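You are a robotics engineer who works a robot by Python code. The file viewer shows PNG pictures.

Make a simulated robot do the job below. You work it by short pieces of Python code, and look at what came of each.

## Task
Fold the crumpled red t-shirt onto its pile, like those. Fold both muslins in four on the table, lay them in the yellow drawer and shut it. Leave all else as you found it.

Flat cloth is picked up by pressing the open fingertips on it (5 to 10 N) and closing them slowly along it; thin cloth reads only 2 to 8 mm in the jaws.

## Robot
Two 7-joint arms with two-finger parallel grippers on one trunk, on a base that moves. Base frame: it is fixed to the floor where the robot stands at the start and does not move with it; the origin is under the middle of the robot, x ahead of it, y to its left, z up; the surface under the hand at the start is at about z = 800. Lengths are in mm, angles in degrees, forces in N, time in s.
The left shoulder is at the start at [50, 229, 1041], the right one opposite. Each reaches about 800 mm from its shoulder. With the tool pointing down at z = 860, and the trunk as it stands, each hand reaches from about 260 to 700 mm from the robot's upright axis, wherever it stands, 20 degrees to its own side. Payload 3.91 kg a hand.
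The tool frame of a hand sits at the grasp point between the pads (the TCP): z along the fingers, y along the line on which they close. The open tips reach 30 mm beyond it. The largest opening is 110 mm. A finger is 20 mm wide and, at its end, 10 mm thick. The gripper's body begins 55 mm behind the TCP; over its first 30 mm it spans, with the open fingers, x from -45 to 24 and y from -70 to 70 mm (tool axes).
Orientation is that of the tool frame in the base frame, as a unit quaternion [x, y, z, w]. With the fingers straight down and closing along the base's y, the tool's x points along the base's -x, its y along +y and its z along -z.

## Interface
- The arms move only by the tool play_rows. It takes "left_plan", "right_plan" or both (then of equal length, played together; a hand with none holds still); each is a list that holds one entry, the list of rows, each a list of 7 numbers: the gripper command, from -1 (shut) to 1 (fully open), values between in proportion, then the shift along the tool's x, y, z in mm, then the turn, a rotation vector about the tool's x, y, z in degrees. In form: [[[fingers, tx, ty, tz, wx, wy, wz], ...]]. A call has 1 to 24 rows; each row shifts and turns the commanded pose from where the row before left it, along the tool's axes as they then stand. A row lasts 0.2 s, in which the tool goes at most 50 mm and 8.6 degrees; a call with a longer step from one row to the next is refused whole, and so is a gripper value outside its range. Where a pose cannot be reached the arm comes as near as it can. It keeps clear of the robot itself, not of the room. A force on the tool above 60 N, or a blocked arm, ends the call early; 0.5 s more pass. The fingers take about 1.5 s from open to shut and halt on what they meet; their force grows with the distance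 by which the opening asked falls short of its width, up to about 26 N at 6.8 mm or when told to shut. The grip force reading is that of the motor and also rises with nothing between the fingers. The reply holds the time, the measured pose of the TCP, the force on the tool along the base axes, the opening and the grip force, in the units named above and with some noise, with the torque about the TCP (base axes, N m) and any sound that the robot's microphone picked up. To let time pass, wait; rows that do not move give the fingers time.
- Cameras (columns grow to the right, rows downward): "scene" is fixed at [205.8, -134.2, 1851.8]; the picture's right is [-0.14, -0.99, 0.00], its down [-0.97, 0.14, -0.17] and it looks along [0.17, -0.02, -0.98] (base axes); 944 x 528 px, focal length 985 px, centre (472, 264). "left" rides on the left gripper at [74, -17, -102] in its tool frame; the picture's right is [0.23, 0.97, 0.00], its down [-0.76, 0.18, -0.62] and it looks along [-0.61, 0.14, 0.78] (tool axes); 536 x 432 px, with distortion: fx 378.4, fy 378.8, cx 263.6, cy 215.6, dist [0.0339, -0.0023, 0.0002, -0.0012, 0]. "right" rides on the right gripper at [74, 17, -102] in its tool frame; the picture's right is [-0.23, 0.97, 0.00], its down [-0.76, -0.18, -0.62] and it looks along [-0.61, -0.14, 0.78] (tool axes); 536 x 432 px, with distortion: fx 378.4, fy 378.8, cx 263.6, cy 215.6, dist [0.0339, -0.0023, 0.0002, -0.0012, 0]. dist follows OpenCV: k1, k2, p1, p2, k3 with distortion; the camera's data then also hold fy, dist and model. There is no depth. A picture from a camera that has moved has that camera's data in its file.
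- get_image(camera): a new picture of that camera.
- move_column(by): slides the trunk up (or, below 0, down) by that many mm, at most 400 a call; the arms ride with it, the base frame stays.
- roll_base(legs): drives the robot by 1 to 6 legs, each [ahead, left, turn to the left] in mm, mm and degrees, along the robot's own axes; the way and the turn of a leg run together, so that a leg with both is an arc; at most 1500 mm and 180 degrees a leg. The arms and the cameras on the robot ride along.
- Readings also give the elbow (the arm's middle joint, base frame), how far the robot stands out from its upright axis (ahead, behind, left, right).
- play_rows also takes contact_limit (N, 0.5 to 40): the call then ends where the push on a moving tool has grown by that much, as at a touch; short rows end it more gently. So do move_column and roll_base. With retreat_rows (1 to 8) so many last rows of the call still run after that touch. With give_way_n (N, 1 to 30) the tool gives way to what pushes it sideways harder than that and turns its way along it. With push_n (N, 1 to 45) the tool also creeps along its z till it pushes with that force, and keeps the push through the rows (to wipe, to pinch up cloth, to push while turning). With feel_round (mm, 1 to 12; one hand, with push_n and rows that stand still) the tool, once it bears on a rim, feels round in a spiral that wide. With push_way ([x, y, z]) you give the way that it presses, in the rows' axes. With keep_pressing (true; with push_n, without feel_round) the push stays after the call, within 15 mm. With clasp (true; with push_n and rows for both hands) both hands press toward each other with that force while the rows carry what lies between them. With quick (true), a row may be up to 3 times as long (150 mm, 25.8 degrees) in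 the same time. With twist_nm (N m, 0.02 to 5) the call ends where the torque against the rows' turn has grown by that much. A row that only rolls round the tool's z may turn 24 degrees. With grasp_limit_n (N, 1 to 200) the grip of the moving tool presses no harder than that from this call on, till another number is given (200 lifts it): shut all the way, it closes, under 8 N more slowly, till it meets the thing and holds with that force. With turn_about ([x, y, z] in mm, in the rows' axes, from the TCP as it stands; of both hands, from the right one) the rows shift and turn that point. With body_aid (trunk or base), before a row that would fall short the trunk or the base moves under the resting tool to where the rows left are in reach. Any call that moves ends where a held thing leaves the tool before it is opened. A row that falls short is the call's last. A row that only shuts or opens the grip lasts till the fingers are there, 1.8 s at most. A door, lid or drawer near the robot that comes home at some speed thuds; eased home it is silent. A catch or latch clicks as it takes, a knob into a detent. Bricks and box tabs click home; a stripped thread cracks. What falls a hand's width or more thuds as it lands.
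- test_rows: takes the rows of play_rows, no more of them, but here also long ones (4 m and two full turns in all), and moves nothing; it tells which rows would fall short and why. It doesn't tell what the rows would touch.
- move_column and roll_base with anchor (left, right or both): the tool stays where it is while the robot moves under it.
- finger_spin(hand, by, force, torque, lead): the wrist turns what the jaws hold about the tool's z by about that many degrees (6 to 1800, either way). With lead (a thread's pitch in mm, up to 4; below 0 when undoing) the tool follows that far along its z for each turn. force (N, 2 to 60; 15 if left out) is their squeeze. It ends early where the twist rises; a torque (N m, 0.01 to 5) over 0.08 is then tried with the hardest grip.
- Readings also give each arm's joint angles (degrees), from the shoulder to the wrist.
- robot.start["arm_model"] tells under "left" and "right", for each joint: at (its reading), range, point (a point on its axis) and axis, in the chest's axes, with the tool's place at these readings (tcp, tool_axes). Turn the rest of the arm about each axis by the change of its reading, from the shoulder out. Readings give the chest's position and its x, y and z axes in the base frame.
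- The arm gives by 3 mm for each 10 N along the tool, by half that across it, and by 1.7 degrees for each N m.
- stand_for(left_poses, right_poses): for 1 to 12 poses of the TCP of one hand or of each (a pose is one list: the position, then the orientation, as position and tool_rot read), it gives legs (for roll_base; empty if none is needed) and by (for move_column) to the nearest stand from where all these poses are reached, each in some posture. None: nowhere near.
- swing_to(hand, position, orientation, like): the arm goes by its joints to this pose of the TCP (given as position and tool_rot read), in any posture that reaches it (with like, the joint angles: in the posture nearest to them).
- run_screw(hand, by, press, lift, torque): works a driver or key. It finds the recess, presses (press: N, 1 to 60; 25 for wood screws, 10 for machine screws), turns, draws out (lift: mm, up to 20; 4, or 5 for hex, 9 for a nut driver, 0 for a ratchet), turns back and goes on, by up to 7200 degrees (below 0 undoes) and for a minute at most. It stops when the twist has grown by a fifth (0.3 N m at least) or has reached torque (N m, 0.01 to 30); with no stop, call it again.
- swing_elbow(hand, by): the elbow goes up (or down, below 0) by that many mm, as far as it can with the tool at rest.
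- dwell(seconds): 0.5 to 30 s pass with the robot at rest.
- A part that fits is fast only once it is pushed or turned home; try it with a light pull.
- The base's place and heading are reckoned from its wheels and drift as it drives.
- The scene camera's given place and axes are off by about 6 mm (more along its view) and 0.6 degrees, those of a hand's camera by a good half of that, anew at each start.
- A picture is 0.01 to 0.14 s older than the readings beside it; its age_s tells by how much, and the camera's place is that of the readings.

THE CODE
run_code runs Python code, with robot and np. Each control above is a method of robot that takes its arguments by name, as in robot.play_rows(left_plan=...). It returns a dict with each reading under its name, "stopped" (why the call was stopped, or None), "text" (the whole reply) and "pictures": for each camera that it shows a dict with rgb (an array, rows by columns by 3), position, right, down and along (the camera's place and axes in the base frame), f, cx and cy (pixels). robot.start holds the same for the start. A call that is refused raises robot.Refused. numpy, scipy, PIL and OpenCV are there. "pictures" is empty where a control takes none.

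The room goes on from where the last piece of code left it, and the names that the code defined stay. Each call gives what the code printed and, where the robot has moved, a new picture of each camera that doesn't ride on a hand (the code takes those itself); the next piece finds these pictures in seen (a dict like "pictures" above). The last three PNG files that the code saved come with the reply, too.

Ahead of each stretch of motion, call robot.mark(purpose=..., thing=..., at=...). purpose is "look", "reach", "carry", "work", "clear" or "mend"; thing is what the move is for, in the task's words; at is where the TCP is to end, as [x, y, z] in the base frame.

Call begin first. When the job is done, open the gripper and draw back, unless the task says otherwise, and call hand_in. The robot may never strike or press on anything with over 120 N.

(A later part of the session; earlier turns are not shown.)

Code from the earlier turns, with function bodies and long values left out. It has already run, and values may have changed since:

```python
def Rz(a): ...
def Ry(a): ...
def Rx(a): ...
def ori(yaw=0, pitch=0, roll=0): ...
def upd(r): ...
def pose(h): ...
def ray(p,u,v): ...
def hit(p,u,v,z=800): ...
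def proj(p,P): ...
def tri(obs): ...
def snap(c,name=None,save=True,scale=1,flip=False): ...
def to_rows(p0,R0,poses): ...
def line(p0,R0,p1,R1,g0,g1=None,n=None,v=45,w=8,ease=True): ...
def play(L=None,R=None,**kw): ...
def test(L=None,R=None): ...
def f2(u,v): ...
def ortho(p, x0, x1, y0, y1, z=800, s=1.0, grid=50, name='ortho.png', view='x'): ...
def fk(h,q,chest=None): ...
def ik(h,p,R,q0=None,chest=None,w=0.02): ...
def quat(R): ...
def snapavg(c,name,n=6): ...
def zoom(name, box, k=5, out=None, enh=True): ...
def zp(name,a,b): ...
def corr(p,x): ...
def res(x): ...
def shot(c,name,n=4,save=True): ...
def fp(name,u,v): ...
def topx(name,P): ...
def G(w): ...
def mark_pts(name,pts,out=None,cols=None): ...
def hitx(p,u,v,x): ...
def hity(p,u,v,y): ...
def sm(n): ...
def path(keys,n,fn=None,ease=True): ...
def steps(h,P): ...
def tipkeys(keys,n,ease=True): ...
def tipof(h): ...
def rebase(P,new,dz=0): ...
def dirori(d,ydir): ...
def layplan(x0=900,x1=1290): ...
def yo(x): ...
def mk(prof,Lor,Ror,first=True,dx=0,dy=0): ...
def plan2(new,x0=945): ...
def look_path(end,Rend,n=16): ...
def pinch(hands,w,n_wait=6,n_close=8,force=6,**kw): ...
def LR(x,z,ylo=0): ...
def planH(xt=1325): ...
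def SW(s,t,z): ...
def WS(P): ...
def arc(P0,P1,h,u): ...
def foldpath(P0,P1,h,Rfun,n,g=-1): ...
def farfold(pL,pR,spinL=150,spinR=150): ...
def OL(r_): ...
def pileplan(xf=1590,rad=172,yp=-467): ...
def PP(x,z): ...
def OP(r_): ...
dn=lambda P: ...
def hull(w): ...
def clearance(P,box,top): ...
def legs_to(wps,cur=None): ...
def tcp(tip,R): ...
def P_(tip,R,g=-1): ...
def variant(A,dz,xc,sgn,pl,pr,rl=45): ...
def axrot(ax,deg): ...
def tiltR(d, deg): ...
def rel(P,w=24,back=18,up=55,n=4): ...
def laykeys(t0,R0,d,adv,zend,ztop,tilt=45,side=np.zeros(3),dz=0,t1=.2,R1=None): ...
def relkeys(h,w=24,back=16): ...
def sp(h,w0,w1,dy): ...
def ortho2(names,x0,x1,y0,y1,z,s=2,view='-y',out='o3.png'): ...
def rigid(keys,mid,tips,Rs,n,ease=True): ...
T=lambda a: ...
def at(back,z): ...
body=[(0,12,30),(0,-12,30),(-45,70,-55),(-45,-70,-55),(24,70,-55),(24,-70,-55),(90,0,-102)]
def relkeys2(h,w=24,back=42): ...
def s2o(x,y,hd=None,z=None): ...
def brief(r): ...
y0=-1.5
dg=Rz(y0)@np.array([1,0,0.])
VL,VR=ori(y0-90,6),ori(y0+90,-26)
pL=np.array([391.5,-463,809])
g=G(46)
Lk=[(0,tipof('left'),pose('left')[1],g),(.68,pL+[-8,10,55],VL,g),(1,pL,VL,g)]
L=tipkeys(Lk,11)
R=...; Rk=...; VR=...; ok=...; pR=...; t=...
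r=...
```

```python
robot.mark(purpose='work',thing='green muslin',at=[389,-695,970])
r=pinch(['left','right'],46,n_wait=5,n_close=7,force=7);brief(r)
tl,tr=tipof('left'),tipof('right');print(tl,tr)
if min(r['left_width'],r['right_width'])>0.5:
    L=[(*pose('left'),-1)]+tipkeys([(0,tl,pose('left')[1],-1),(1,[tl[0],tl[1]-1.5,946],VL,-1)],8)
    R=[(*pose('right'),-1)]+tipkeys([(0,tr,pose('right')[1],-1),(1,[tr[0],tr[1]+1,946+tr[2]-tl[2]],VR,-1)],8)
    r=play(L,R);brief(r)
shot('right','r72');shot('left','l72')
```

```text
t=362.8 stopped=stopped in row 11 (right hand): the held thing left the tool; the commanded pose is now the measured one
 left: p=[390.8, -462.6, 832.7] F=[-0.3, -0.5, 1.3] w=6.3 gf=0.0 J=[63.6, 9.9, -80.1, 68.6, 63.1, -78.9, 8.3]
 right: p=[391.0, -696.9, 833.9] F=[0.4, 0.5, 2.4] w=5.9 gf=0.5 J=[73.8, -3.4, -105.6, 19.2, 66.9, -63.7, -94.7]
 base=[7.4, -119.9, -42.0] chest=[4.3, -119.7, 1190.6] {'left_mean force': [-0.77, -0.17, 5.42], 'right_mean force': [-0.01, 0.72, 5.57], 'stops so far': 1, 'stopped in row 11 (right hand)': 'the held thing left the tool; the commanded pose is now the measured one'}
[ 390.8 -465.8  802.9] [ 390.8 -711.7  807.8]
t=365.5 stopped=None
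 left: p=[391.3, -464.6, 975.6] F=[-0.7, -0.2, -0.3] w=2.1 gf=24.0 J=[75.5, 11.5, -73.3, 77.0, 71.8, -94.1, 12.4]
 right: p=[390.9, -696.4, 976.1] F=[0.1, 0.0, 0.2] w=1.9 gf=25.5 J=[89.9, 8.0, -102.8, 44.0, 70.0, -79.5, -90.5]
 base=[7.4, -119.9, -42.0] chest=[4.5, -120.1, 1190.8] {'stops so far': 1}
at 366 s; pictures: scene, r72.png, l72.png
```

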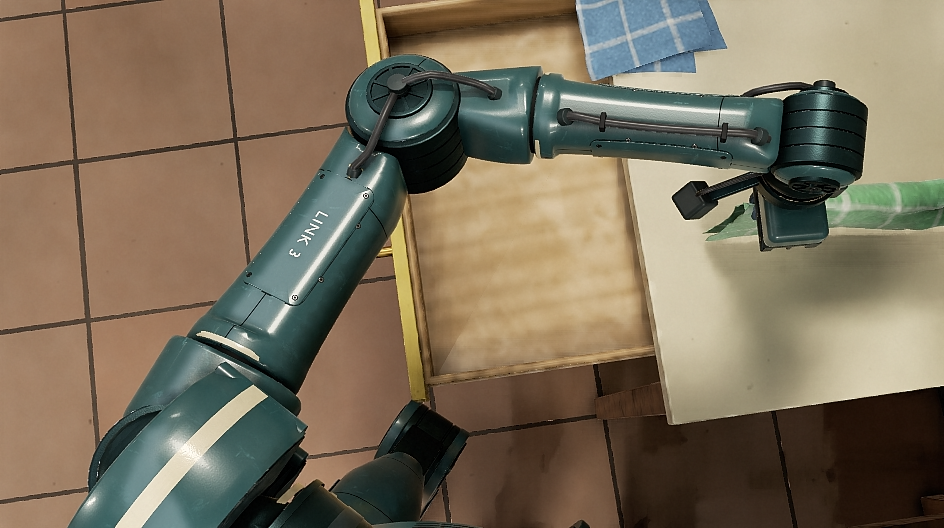

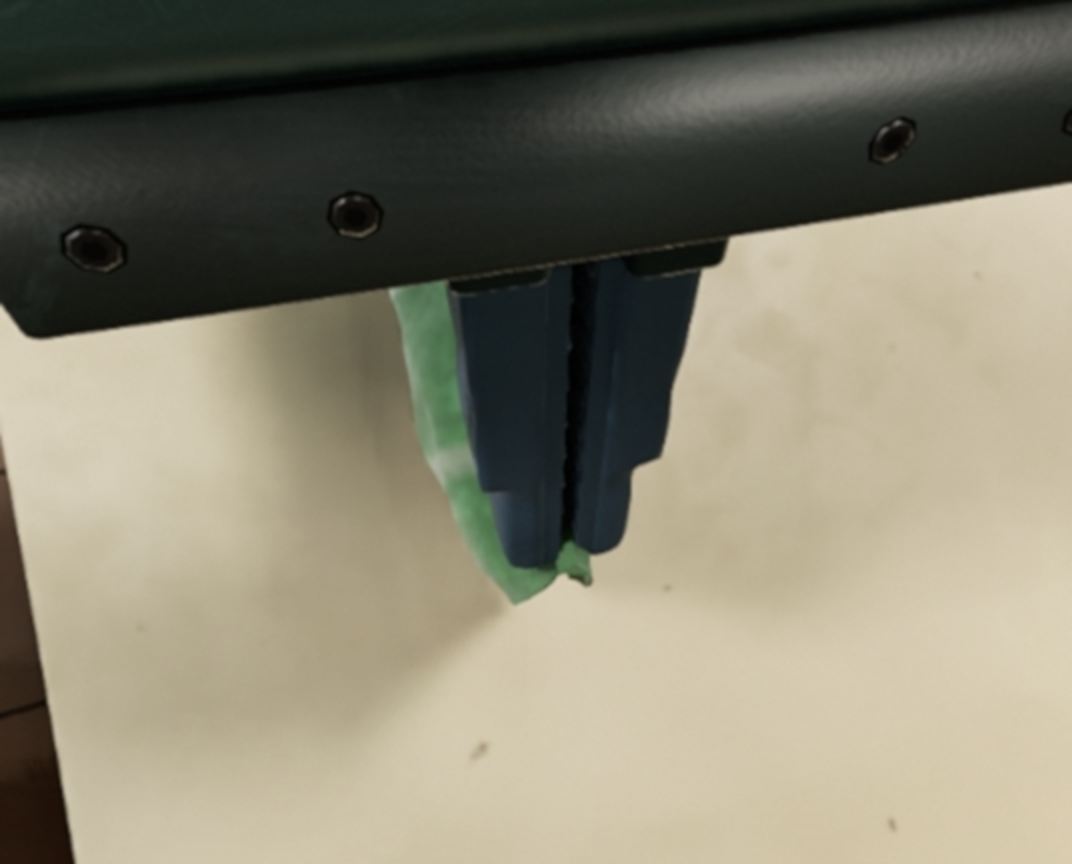

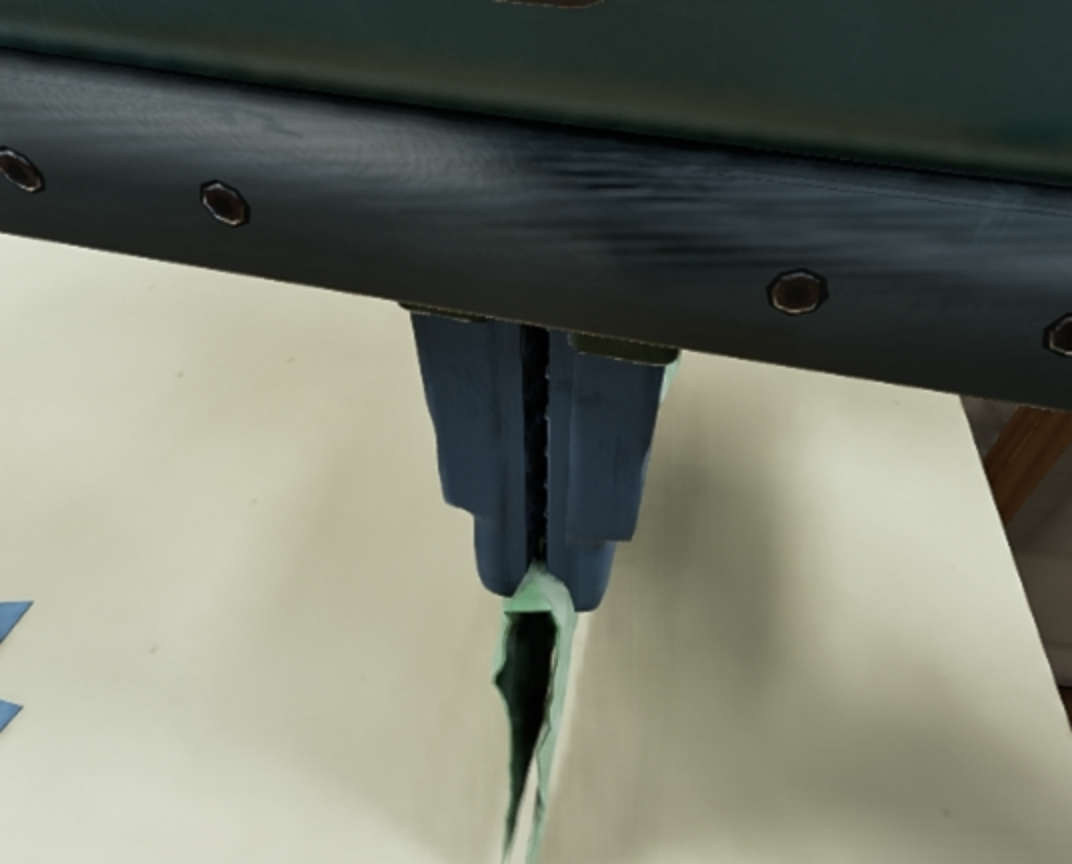

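```python
tl,tr=tipof('left'),tipof('right');RL0,RR0=pose('left')[1],pose('right')[1]
mid=(tl+tr)/2;print(tl,tr,mid)
T=lambda a: tiltR(dg,a)
end=np.array([256,mid[1]+58,818.5])
def at(back,z): p=end+dg*back;p[2]=z;return p
keys=[(0,mid,np.eye(3)),(.24,at(133,944),T(9)),(.62,at(66,879),T(32)),(1,end,T(45))]
L,R=rigid(keys,mid,(tl,tr),(RL0,RR0),16)
print(steps('left',L),steps('right',R));t=test(L,R);print(t)
for P in(L,R):
    p,Rr,_=P[-1];print((p+30*Rr[:,2]).round(),[(p+Rr@np.array(q)).round().tolist() for q in body])
WL,WR=ori(y0+180,2),ori(y0,26)
l1=[P_([250,-410,850],L[-1][1]),P_([375,-520,925],WL),P_([355,-522,803],WL)];r1=[P_([250,-655,850],R[-1][1]),P_([235,-525,925],WR),P_([280,-522,806],WR)]
print(test(L[::2]+l1,R[::2]+r1))
```

```text
[ 391.1 -467.6  945.7] [ 390.5 -710.9  949.8] [ 390.8 -589.2  947.8]
(np.float64(23.7), np.float64(4.2)) (np.float64(23.6), np.float64(4.2))
every row is in reach
[ 259. -410.  815.] [[267.0, -410.0, 823.0], [250.0, -409.0, 807.0], [245.0, -446.0, 928.0], [145.0, -443.0, 829.0], [251.0, -377.0, 923.0], [152.0, -375.0, 824.0], [175.0, -305.0, 902.0]]
[ 253. -653.  822.] [[245.0, -653.0, 814.0], [262.0, -653.0, 830.0], [169.0, -570.0, 810.0], [268.0, -573.0, 909.0], [144.0, -630.0, 833.0], [243.0, -632.0, 932.0], [141.0, -665.0, 935.0]]
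every row is in reach
at 366 s; pictures: scene
```

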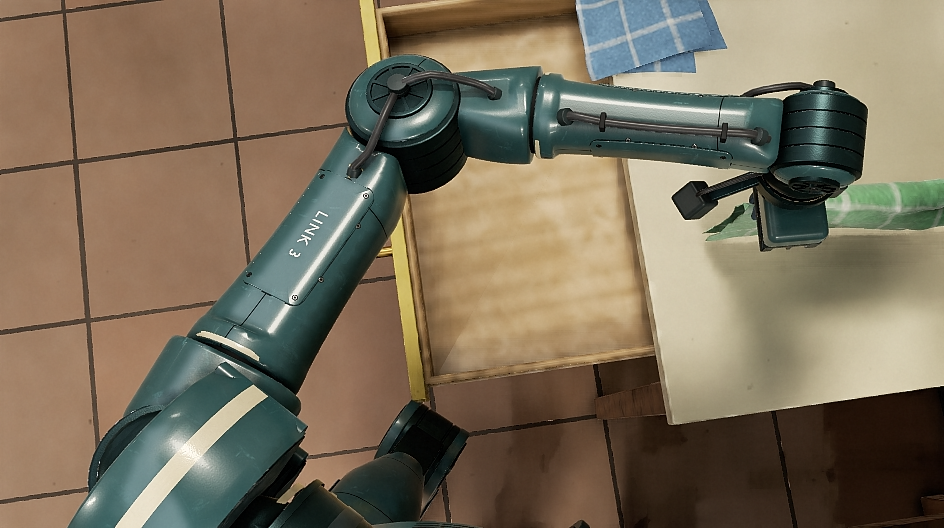

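```python
keys=[(0,mid,np.eye(3)),(.24,at(143,954),T(9)),(.62,at(70,883),T(32)),(1,end,T(45))]
L,R=rigid(keys,mid,(tl,tr),(RL0,RR0),16)
t=test(L,R);print(t)
if 'every row' in t:
    robot.mark(purpose='work',thing='green muslin',at=list(L[-1][0].round()))
    r=play(L,R);brief(r)
    shot('right','r73');shot('left','l73');shot('scene','s73',save=False)
```

```text
every row is in reach
t=370.7 stopped=None
 left: p=[238.1, -406.1, 835.1] F=[-0.7, 0.1, -0.1] w=2.1 gf=24.7 J=[64.7, -10.7, -110.9, 88.4, 35.6, -109.5, 54.5]
 right: p=[235.3, -638.5, 842.1] F=[0.2, 0.3, 0.4] w=1.9 gf=25.9 J=[67.9, 52.1, -107.4, 107.0, 2.4, -51.1, -18.6]
 base=[7.4, -119.9, -42.0] chest=[4.5, -120.1, 1191.1] {'stops so far': 1}
at 371 s; pictures: scene, r73.png, l73.png
```

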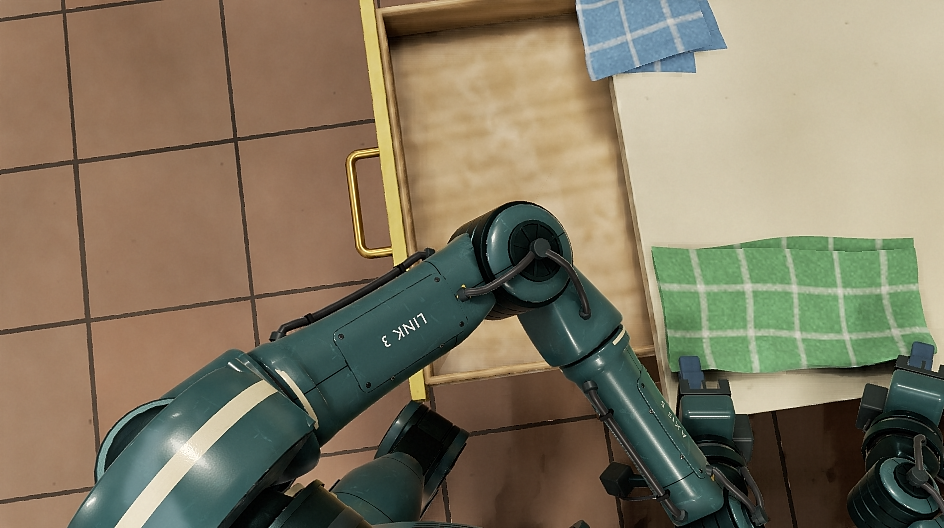

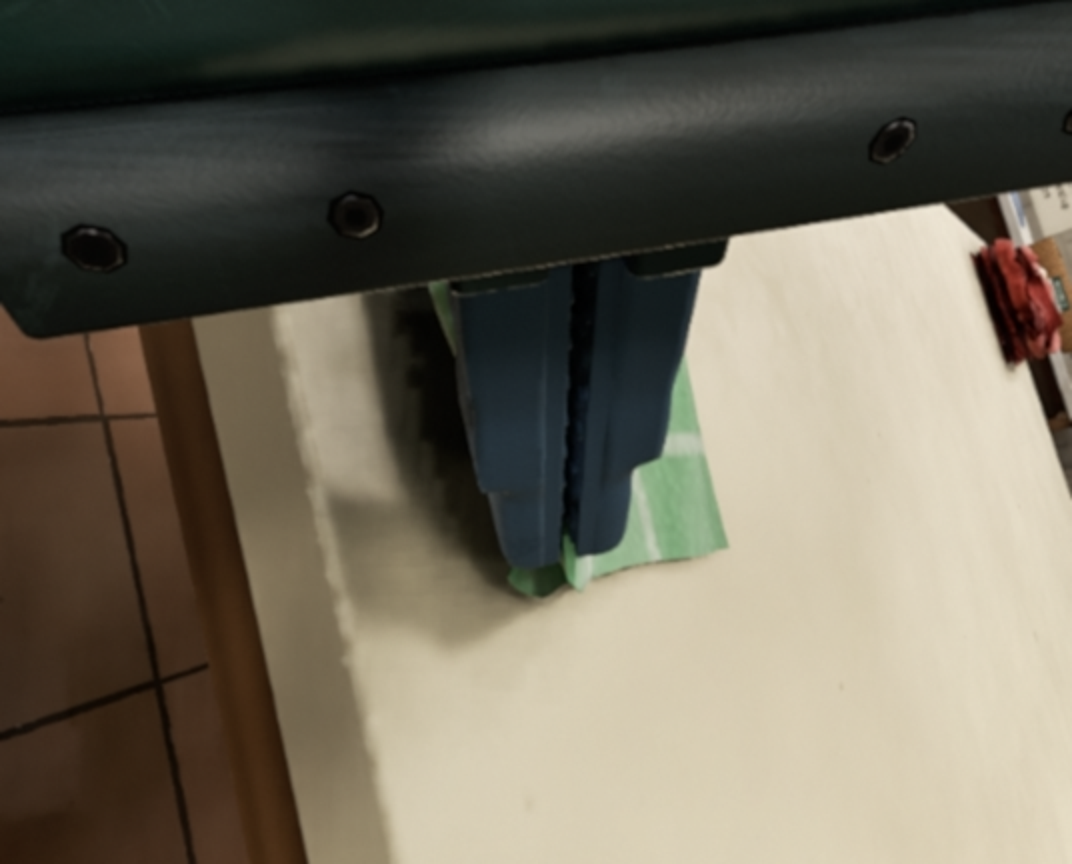

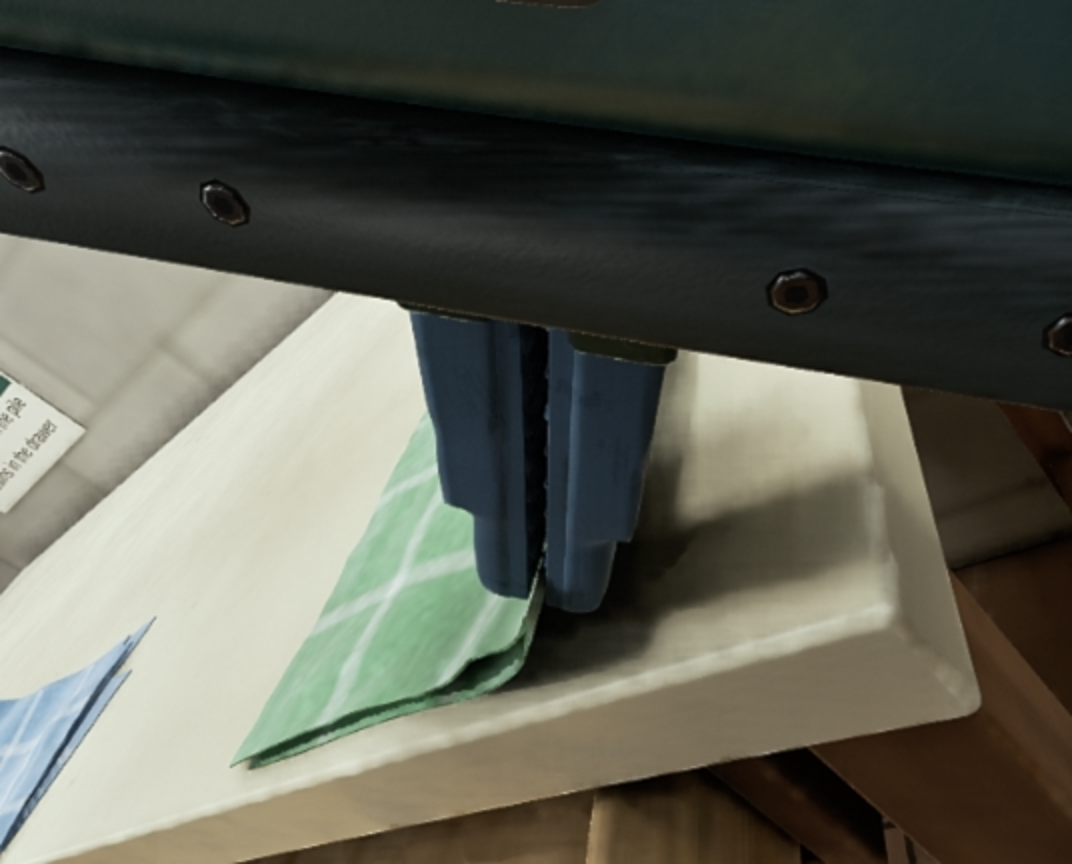

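```python
WL,WR=ori(y0+180,2),ori(y0,24)
l0,Lk=relkeys('left',back=12);r0,Rk=relkeys('right',back=14)
Lk+=[(.45,[275,-425,895],ori(y0-112,6,22),G(40)),(1,[385,-520,925],WL,G(66))]
Rk+=[(.45,[225,-625,900],ori(y0+62,-8,-20),G(40)),(1,[235,-528,925],WR,G(66))]
L=l0+tipkeys(Lk,20);R=r0+tipkeys(Rk,20)
t=test(L,R);print(t,steps('left',L),steps('right',R))
print([P[9][1][:,2].round(2) for P in(L,R)])
if 'every row' in t and max(steps('right',R)[1],steps('left',L)[1])<8.6:
    robot.mark(purpose='reach',thing='green muslin',at=list(L[-1][0].round()))
    r=play(L,R);brief(r)
    shot('right','r74');shot('left','l74');shot('scene','s74',save=False)
    ortho2(['r74','l74'],200,440,-710,-350,803,2.5)
```

```text
every row is in reach (np.float64(19.9), np.float64(7.2)) (np.float64(15.7), np.float64(6.8))
[array([ 0.3, -0.2, -0.9]), array([ 0.2, -0.3, -0.9])]
t=375.9 stopped=None
 left: p=[384.6, -521.1, 955.3] F=[-0.3, 0.2, 0.1] w=66.1 gf=0.1 J=[83.4, -4.4, -86.5, 47.7, 84.2, -88.7, -87.6]
 right: p=[223.3, -528.5, 953.0] F=[0.0, 0.1, 0.1] w=65.9 gf=0.0 J=[78.7, 55.2, -89.6, 121.2, 68.5, -64.1, 29.0]
 base=[7.4, -119.9, -42.0] chest=[4.4, -120.0, 1190.1] {'stops so far': 1}
at 376 s; pictures: scene, r74.png, l74.png, o3.png
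```

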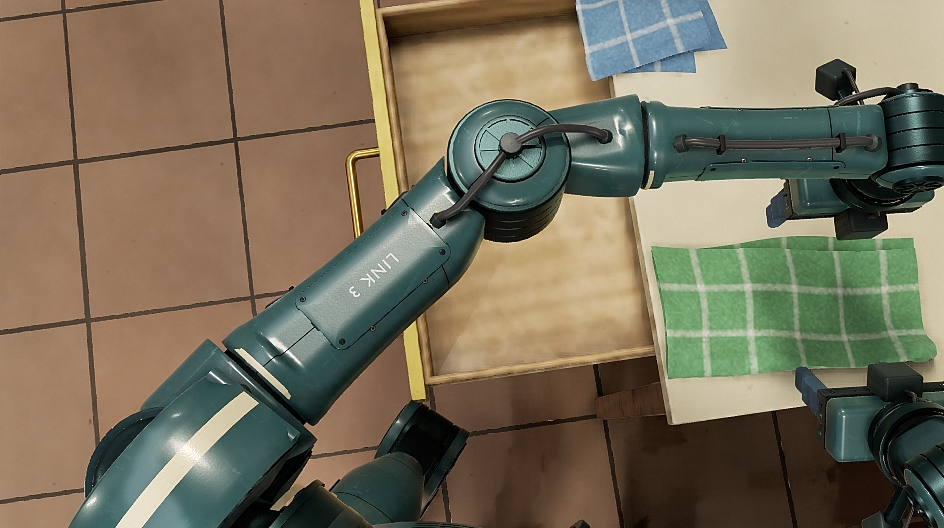

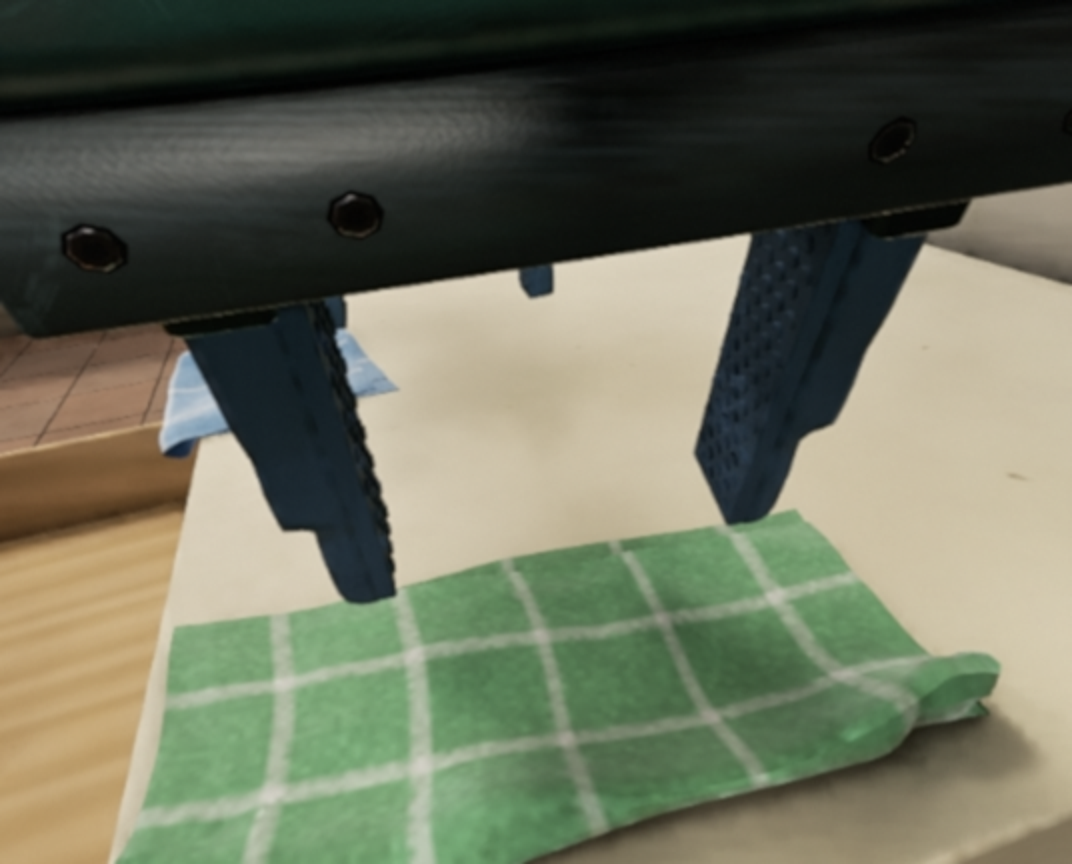

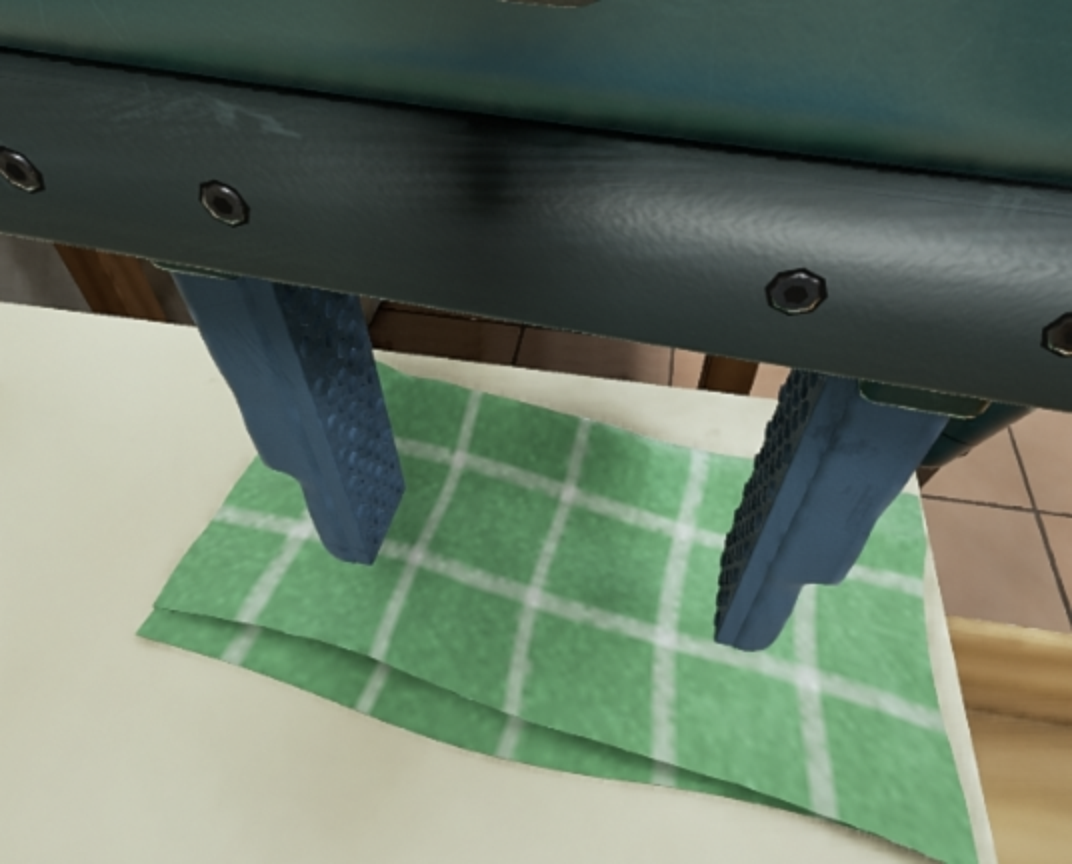

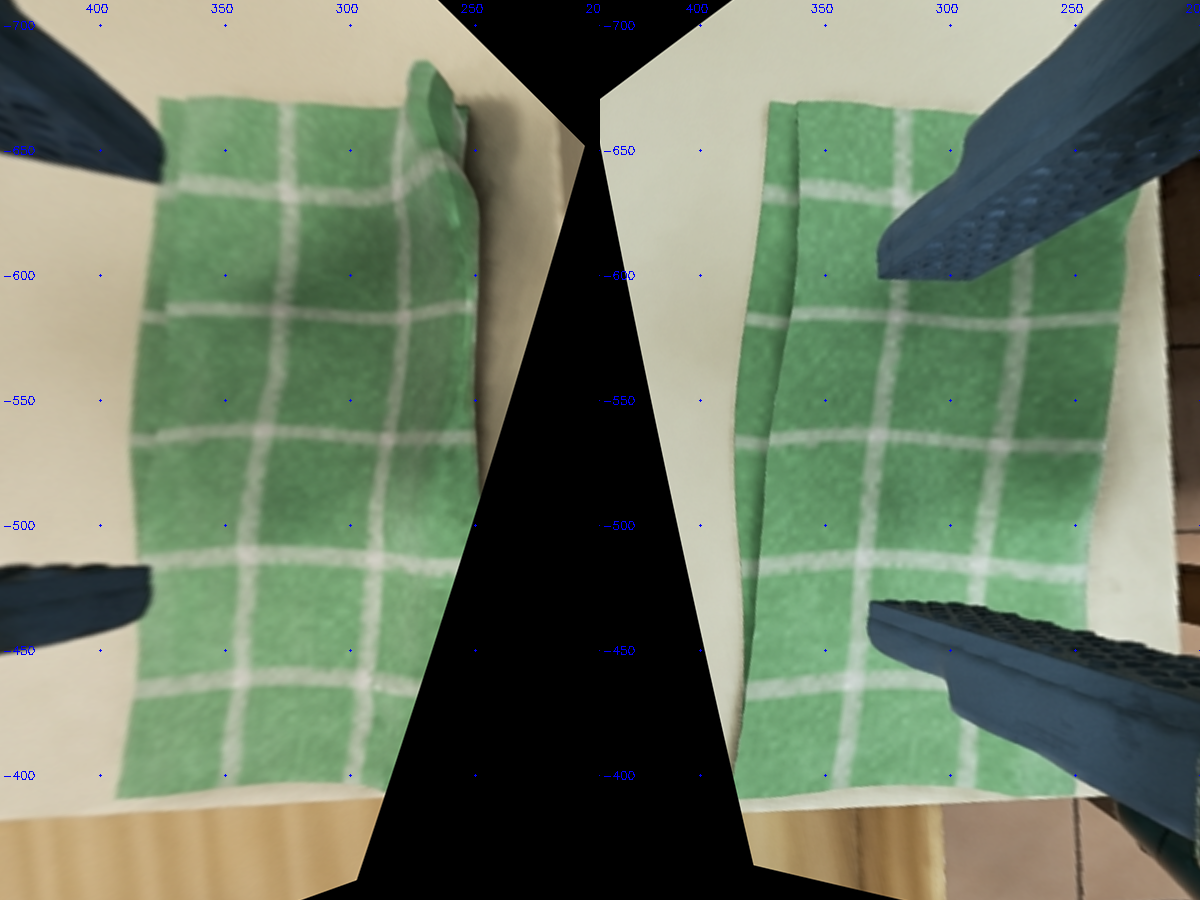

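```python
y1=-3.9;WL,WR=ori(y1+180,2),ori(y1,26);g=G(66)
pL=np.array([352,-536.5,809]);pR=np.array([272,-531.5,814])
L=tipkeys([(0,tipof('left'),pose('left')[1],g),(.6,pL+[6,2,42],WL,g),(1,pL,WL,g)],7)
R=tipkeys([(0,tipof('right'),pose('right')[1],g),(.6,pR+[-10,0,40],WR,g),(1,pR,WR,g)],7)
t=test(L+[P_(pL+[0,0,-10],WL)],R);print(t,steps('left',L),steps('right',R))
if 'every row' in t:
    robot.mark(purpose='reach',thing='green muslin',at=list(L[-1][0].round()))
    r=play(L,R)
    robot.mark(purpose='work',thing='green muslin',at=[352,-536,960])
    r=pinch(['left','right'],66,n_wait=5,n_close=12,force=9);brief(r)
    shot('right','r75');shot('left','l75')
```

```text
every row is in reach (np.float64(24.5), np.float64(0.7)) (np.float64(23.5), np.float64(0.8))
t=387.4 stopped=None
 left: p=[353.3, -537.5, 832.5] F=[-0.5, -0.1, 8.4] w=4.2 gf=3.3 J=[70.7, -16.1, -88.8, 28.0, 77.3, -76.6, -96.4]
 right: p=[266.9, -529.7, 833.0] F=[-0.6, 0.8, 10.6] w=4.0 gf=5.3 J=[66.7, 44.0, -96.1, 104.6, 52.5, -50.4, 33.6]
 base=[7.4, -119.8, -42.0] chest=[3.4, -118.9, 1191.2] {'left_mean force': [-0.73, 0.58, 8.51], 'right_mean force': [-0.26, 0.38, 8.71], 'stops so far': 1}
at 387 s; pictures: scene, r75.png, l75.png
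```

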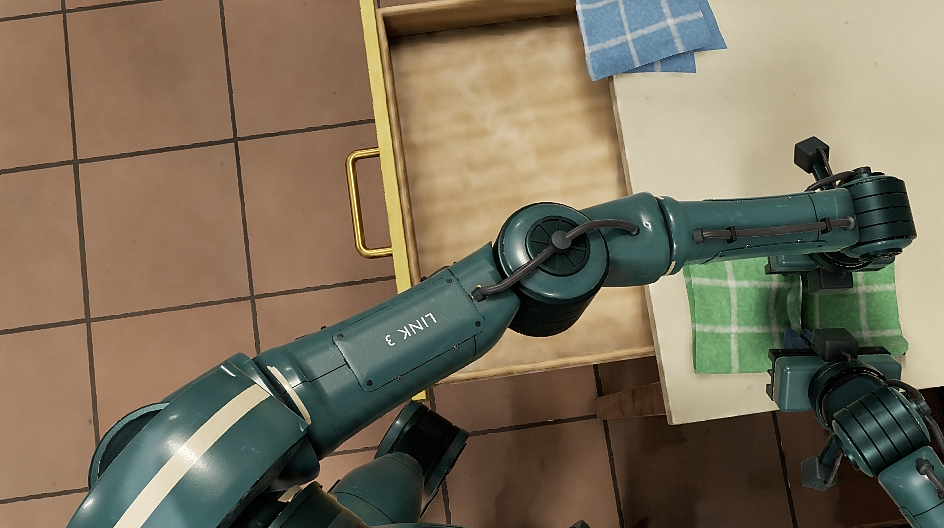

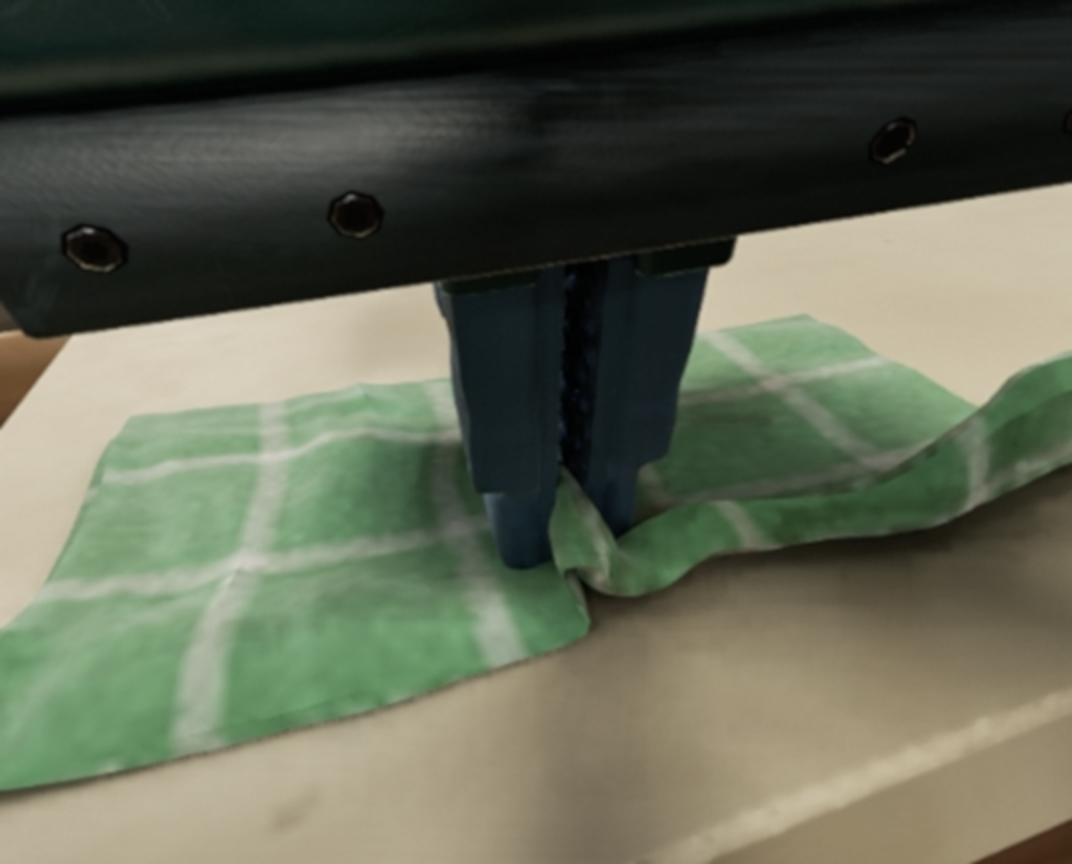

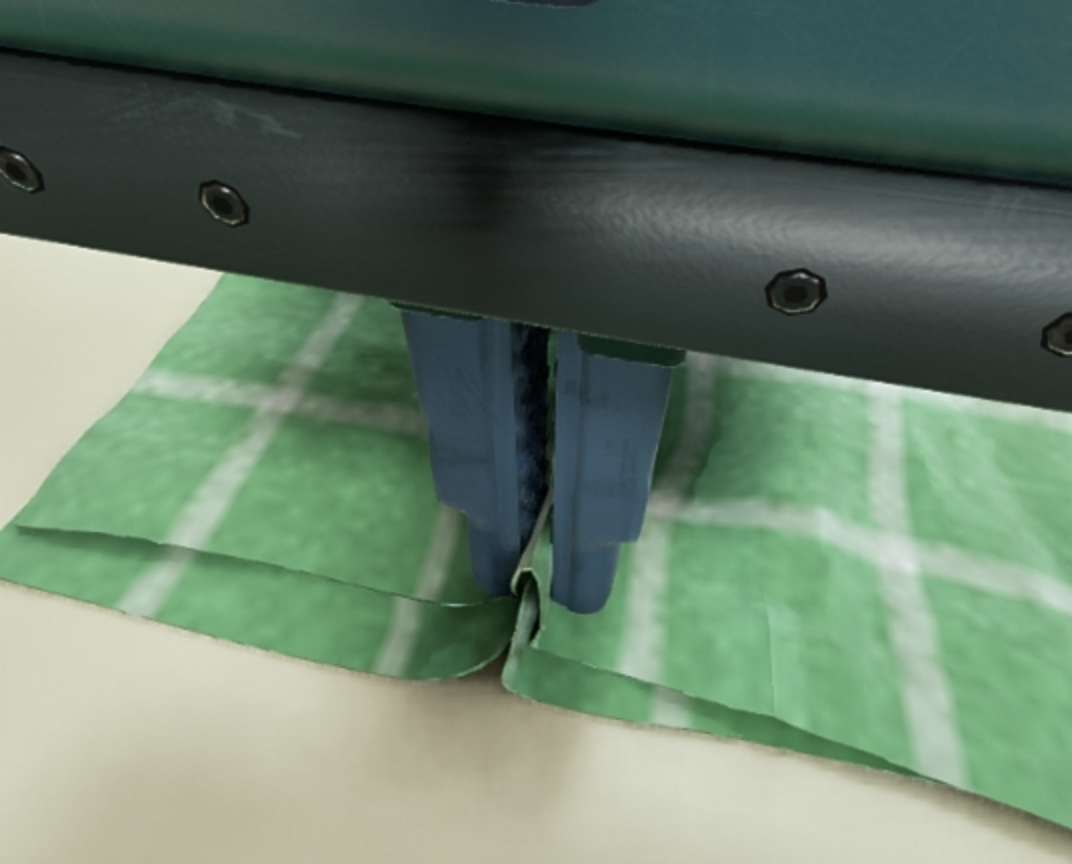

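```python
tl,tr=tipof('left'),tipof('right')
L=[(*pose('left'),-1)]+tipkeys([(0,tl,pose('left')[1],-1),(1,tl+[0,0,140],WL,-1)],9)
R=[(*pose('right'),-1)]+tipkeys([(0,tr,pose('right')[1],-1),(1,tr+[0,0,140],WR,-1)],9)
t=test(L,R);print(t)
if 'every row' in t:
    r=play(L,R);brief(r)
    shot('right','r76');shot('left','l76')
```

```text
every row is in reach
t=390.0 stopped=None
 left: p=[353.1, -538.2, 967.3] F=[-1.4, 0.1, -0.2] w=2.7 gf=26.1 J=[83.2, -9.7, -83.4, 44.2, 81.9, -90.7, -88.1]
 right: p=[267.0, -530.7, 966.7] F=[1.0, 0.1, 0.1] w=2.9 gf=2.7 J=[80.7, 48.1, -89.1, 114.5, 69.1, -64.7, 31.1]
 base=[7.4, -119.9, -42.0] chest=[4.6, -120.1, 1191.5] {'stops so far': 1}
at 390 s; pictures: scene, r76.png, l76.png
```

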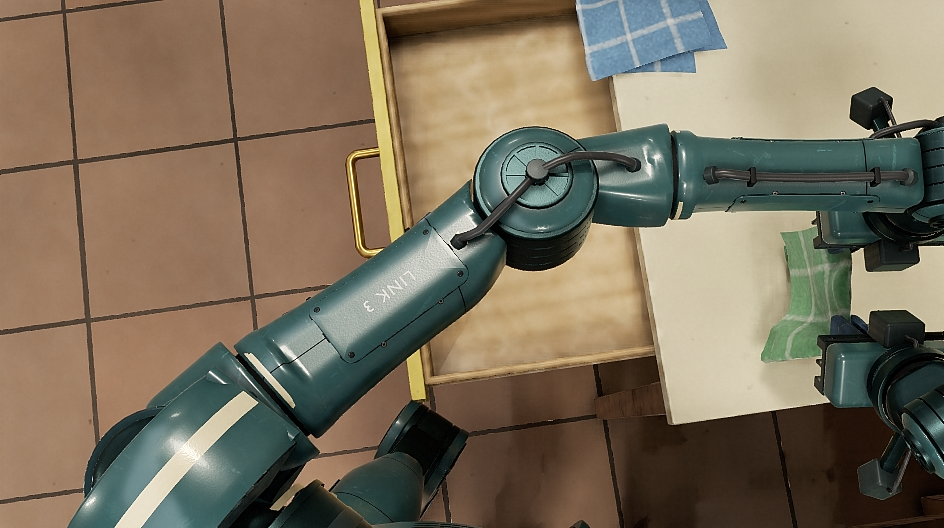

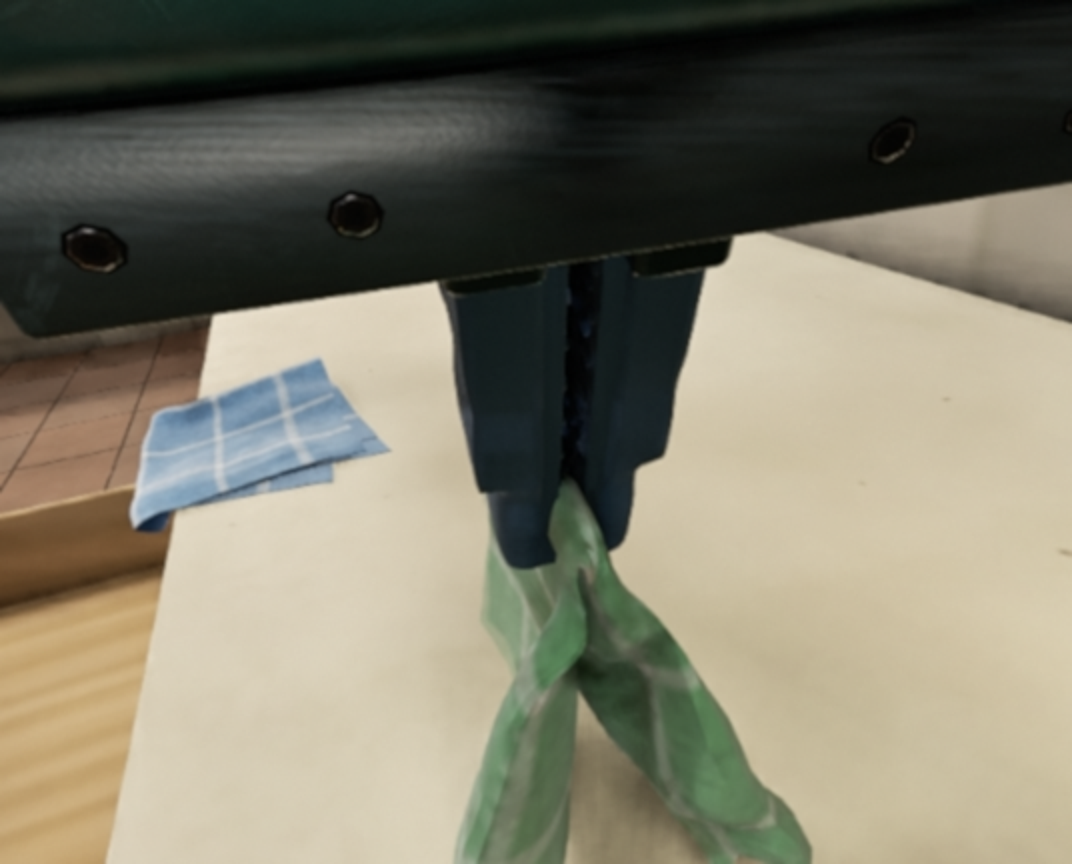

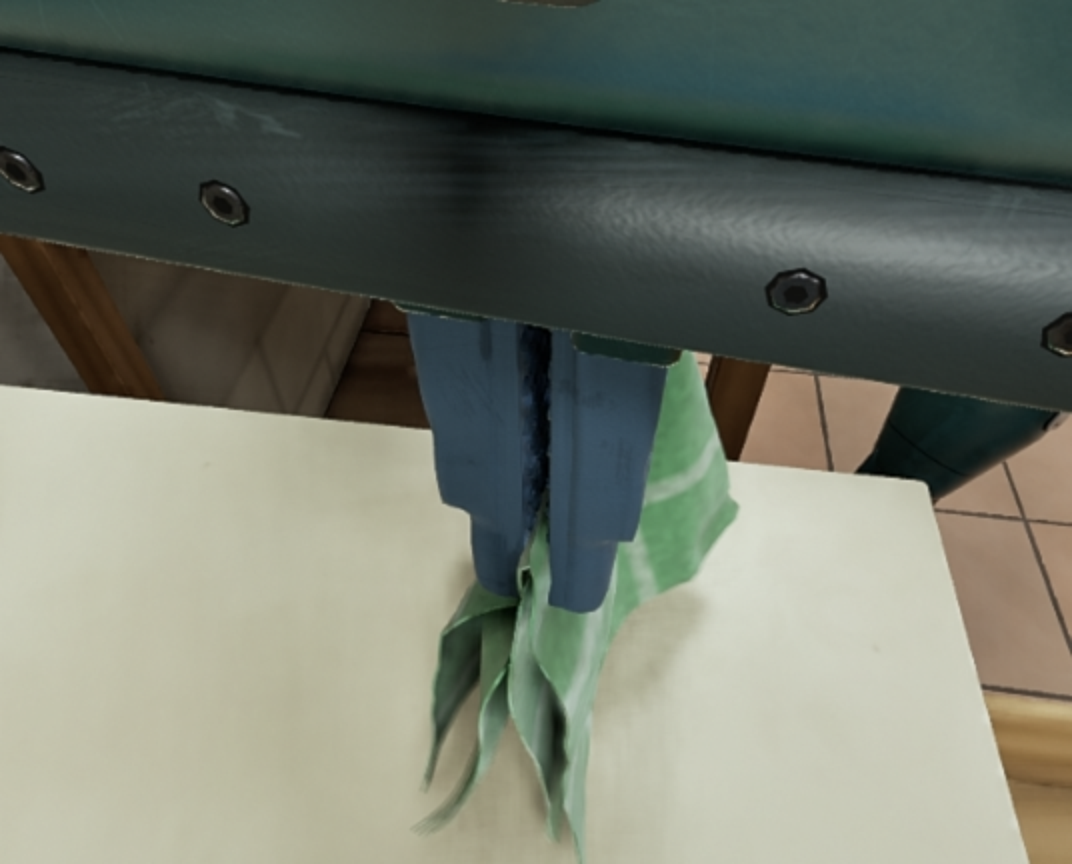

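```python
tl,tr=tipof('left'),tipof('right');RL0,RR0=pose('left')[1],pose('right')[1]
mid=(tl+tr)/2;Q=Rz(3.5-np.degrees(np.arctan2(*(tl-tr)[[1,0]])));print(tl,tr)
c=Rz(3.5)@np.array([0,1,0.])
end=np.array([392,-388,815.]);T=lambda a: tiltR(-c,a)@Q
def at(back,z): p=end-c*back;p[2]=z;return p
keys=[(0,mid,np.eye(3)),(.26,at(160,938),T(18)),(.46,at(118,908),T(32)),(.74,at(56,855),T(44)),(1,end,T(52))]
L,R=rigid(keys,mid,(tl,tr),(RL0,RR0),18)
print(steps('left',L),steps('right',R));t=test(L,R);print(t)
for P in(L,R):
    p,Rr,_=P[-1];print((p+30*Rr[:,2]).round(),[(p+Rr@np.array(q)).round().tolist() for q in body])
if 'every row' in t:
    robot.mark(purpose='work',thing='green muslin',at=list(L[-1][0].round()))
    r=play(L,R);brief(r)
    shot('right','r77');shot('left','l77');shot('scene','s77',save=False)
```

```text
[ 352.1 -538.   937.3] [ 279.9 -531.4  939.6]
(np.float64(25.0), np.float64(4.7)) (np.float64(25.1), np.float64(4.7))
every row is in reach
[ 428. -387.  814.] [[429.0, -394.0, 824.0], [427.0, -379.0, 805.0], [387.0, -365.0, 924.0], [378.0, -279.0, 814.0], [455.0, -362.0, 921.0], [447.0, -276.0, 811.0], [516.0, -278.0, 892.0]]
[ 356. -389.  816.] [[355.0, -382.0, 806.0], [357.0, -397.0, 825.0], [350.0, -271.0, 820.0], [360.0, -357.0, 930.0], [290.0, -299.0, 803.0], [299.0, -385.0, 913.0], [214.0, -337.0, 869.0]]
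t=395.3 stopped=None
 left: p=[428.3, -362.2, 833.0] F=[-1.3, -0.3, 0.0] w=2.7 gf=25.7 J=[44.7, 48.6, -78.5, 104.7, 35.8, -25.6, -62.5]
 right: p=[342.7, -370.1, 832.4] F=[0.9, 0.5, 0.4] w=2.9 gf=2.2 J=[67.3, -4.0, -117.3, 92.6, 18.1, -99.5, 53.1]
 base=[7.4, -119.9, -42.0] chest=[4.5, -120.3, 1190.7] {'stops so far': 1}
at 395 s; pictures: scene, r77.png, l77.png
```

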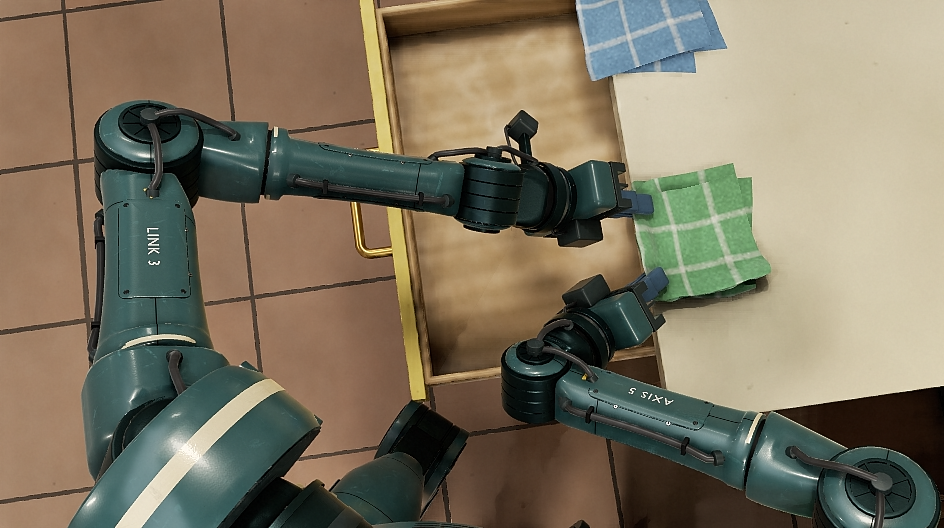

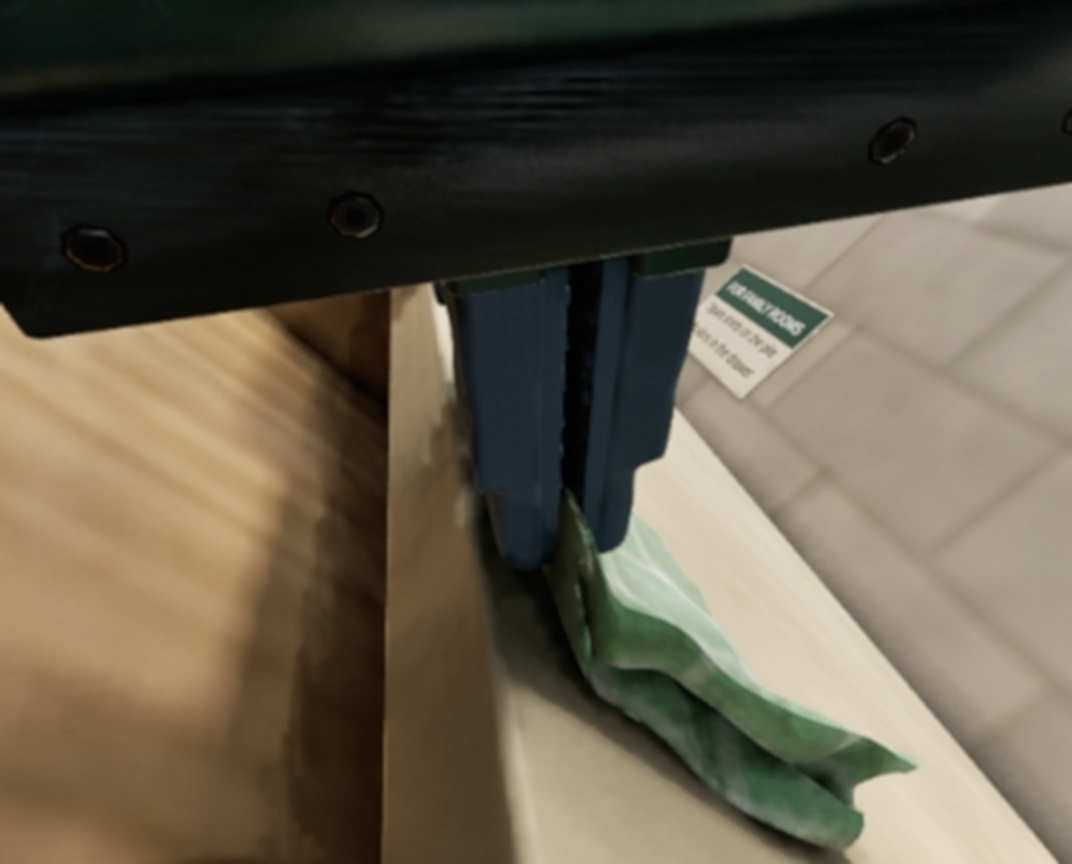

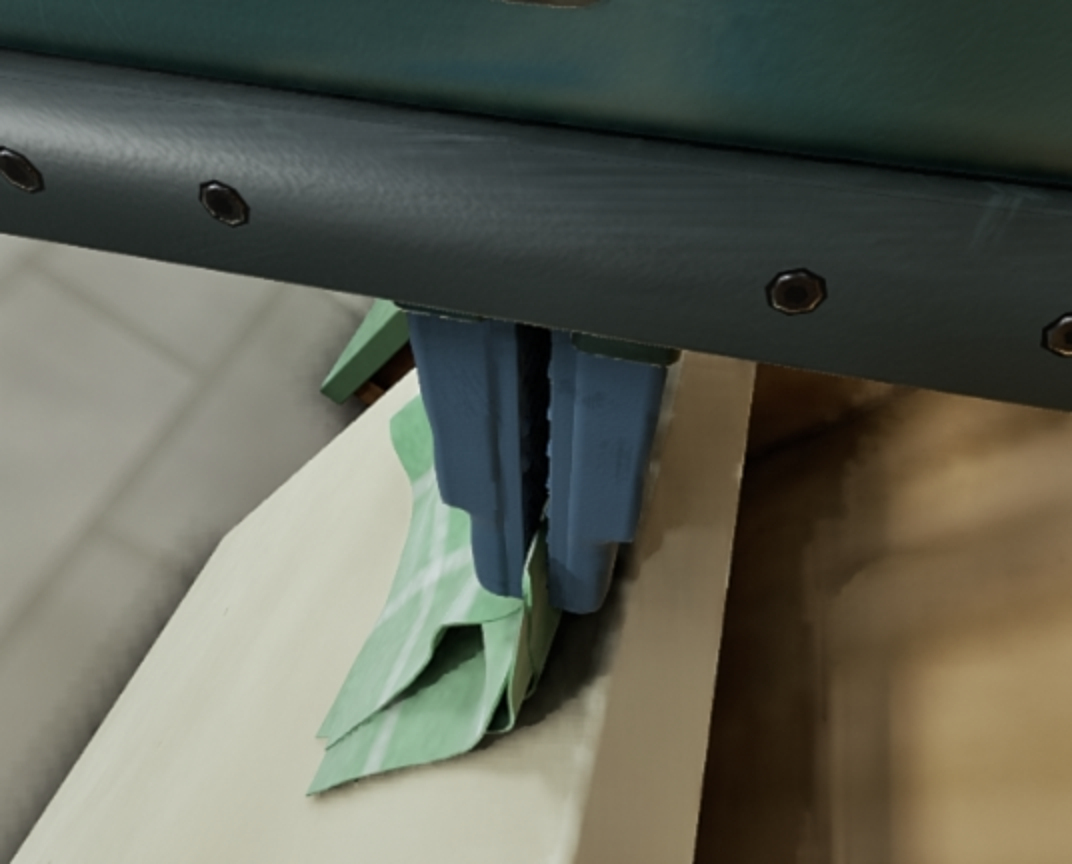

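```python
def side(h,tilt,out=13,yw=3.9):
    # fingers toward the table (-y), tilted from the vertical by tilt, wrist swung outward by out
    R0=ori(yw+180,out) if h=='left' else ori(yw,out)
    return tiltR(-(Rz(yw)@np.array([0,1,0.])),tilt)@R0
def pair(x,y,z,tilt,g=-1,half=45):
    return P_(s2o(x+half,y,z=z),side('left',tilt),g),P_(s2o(x-half,y,z=z),side('right',tilt),g)
seq=[(375,-230,930,60),(375,-300,818,70),(375,-339,803,70),(385,-370,870,45),(395,-330,930,25),(405,-322,805,35),(405,-205,705,25),(405,-195,790,25),
     (630,-260,860,60),(630,-339,803,70),(620,-370,870,45),(595,-330,930,25),(575,-322,805,35),(575,-205,705,25),(575,-195,800,25)]
L,R=map(list,zip(*[pair(*s) for s in seq]))
for Cy in(220,260,300):
    C=s2o(495,Cy,-90)
    print(Cy,test(rebase(L,C),rebase(R,C))[:700])
```

```text
220 every row is in reach
260 every row is in reach
300 every row is in reach
at 395 s; pictures: scene
```

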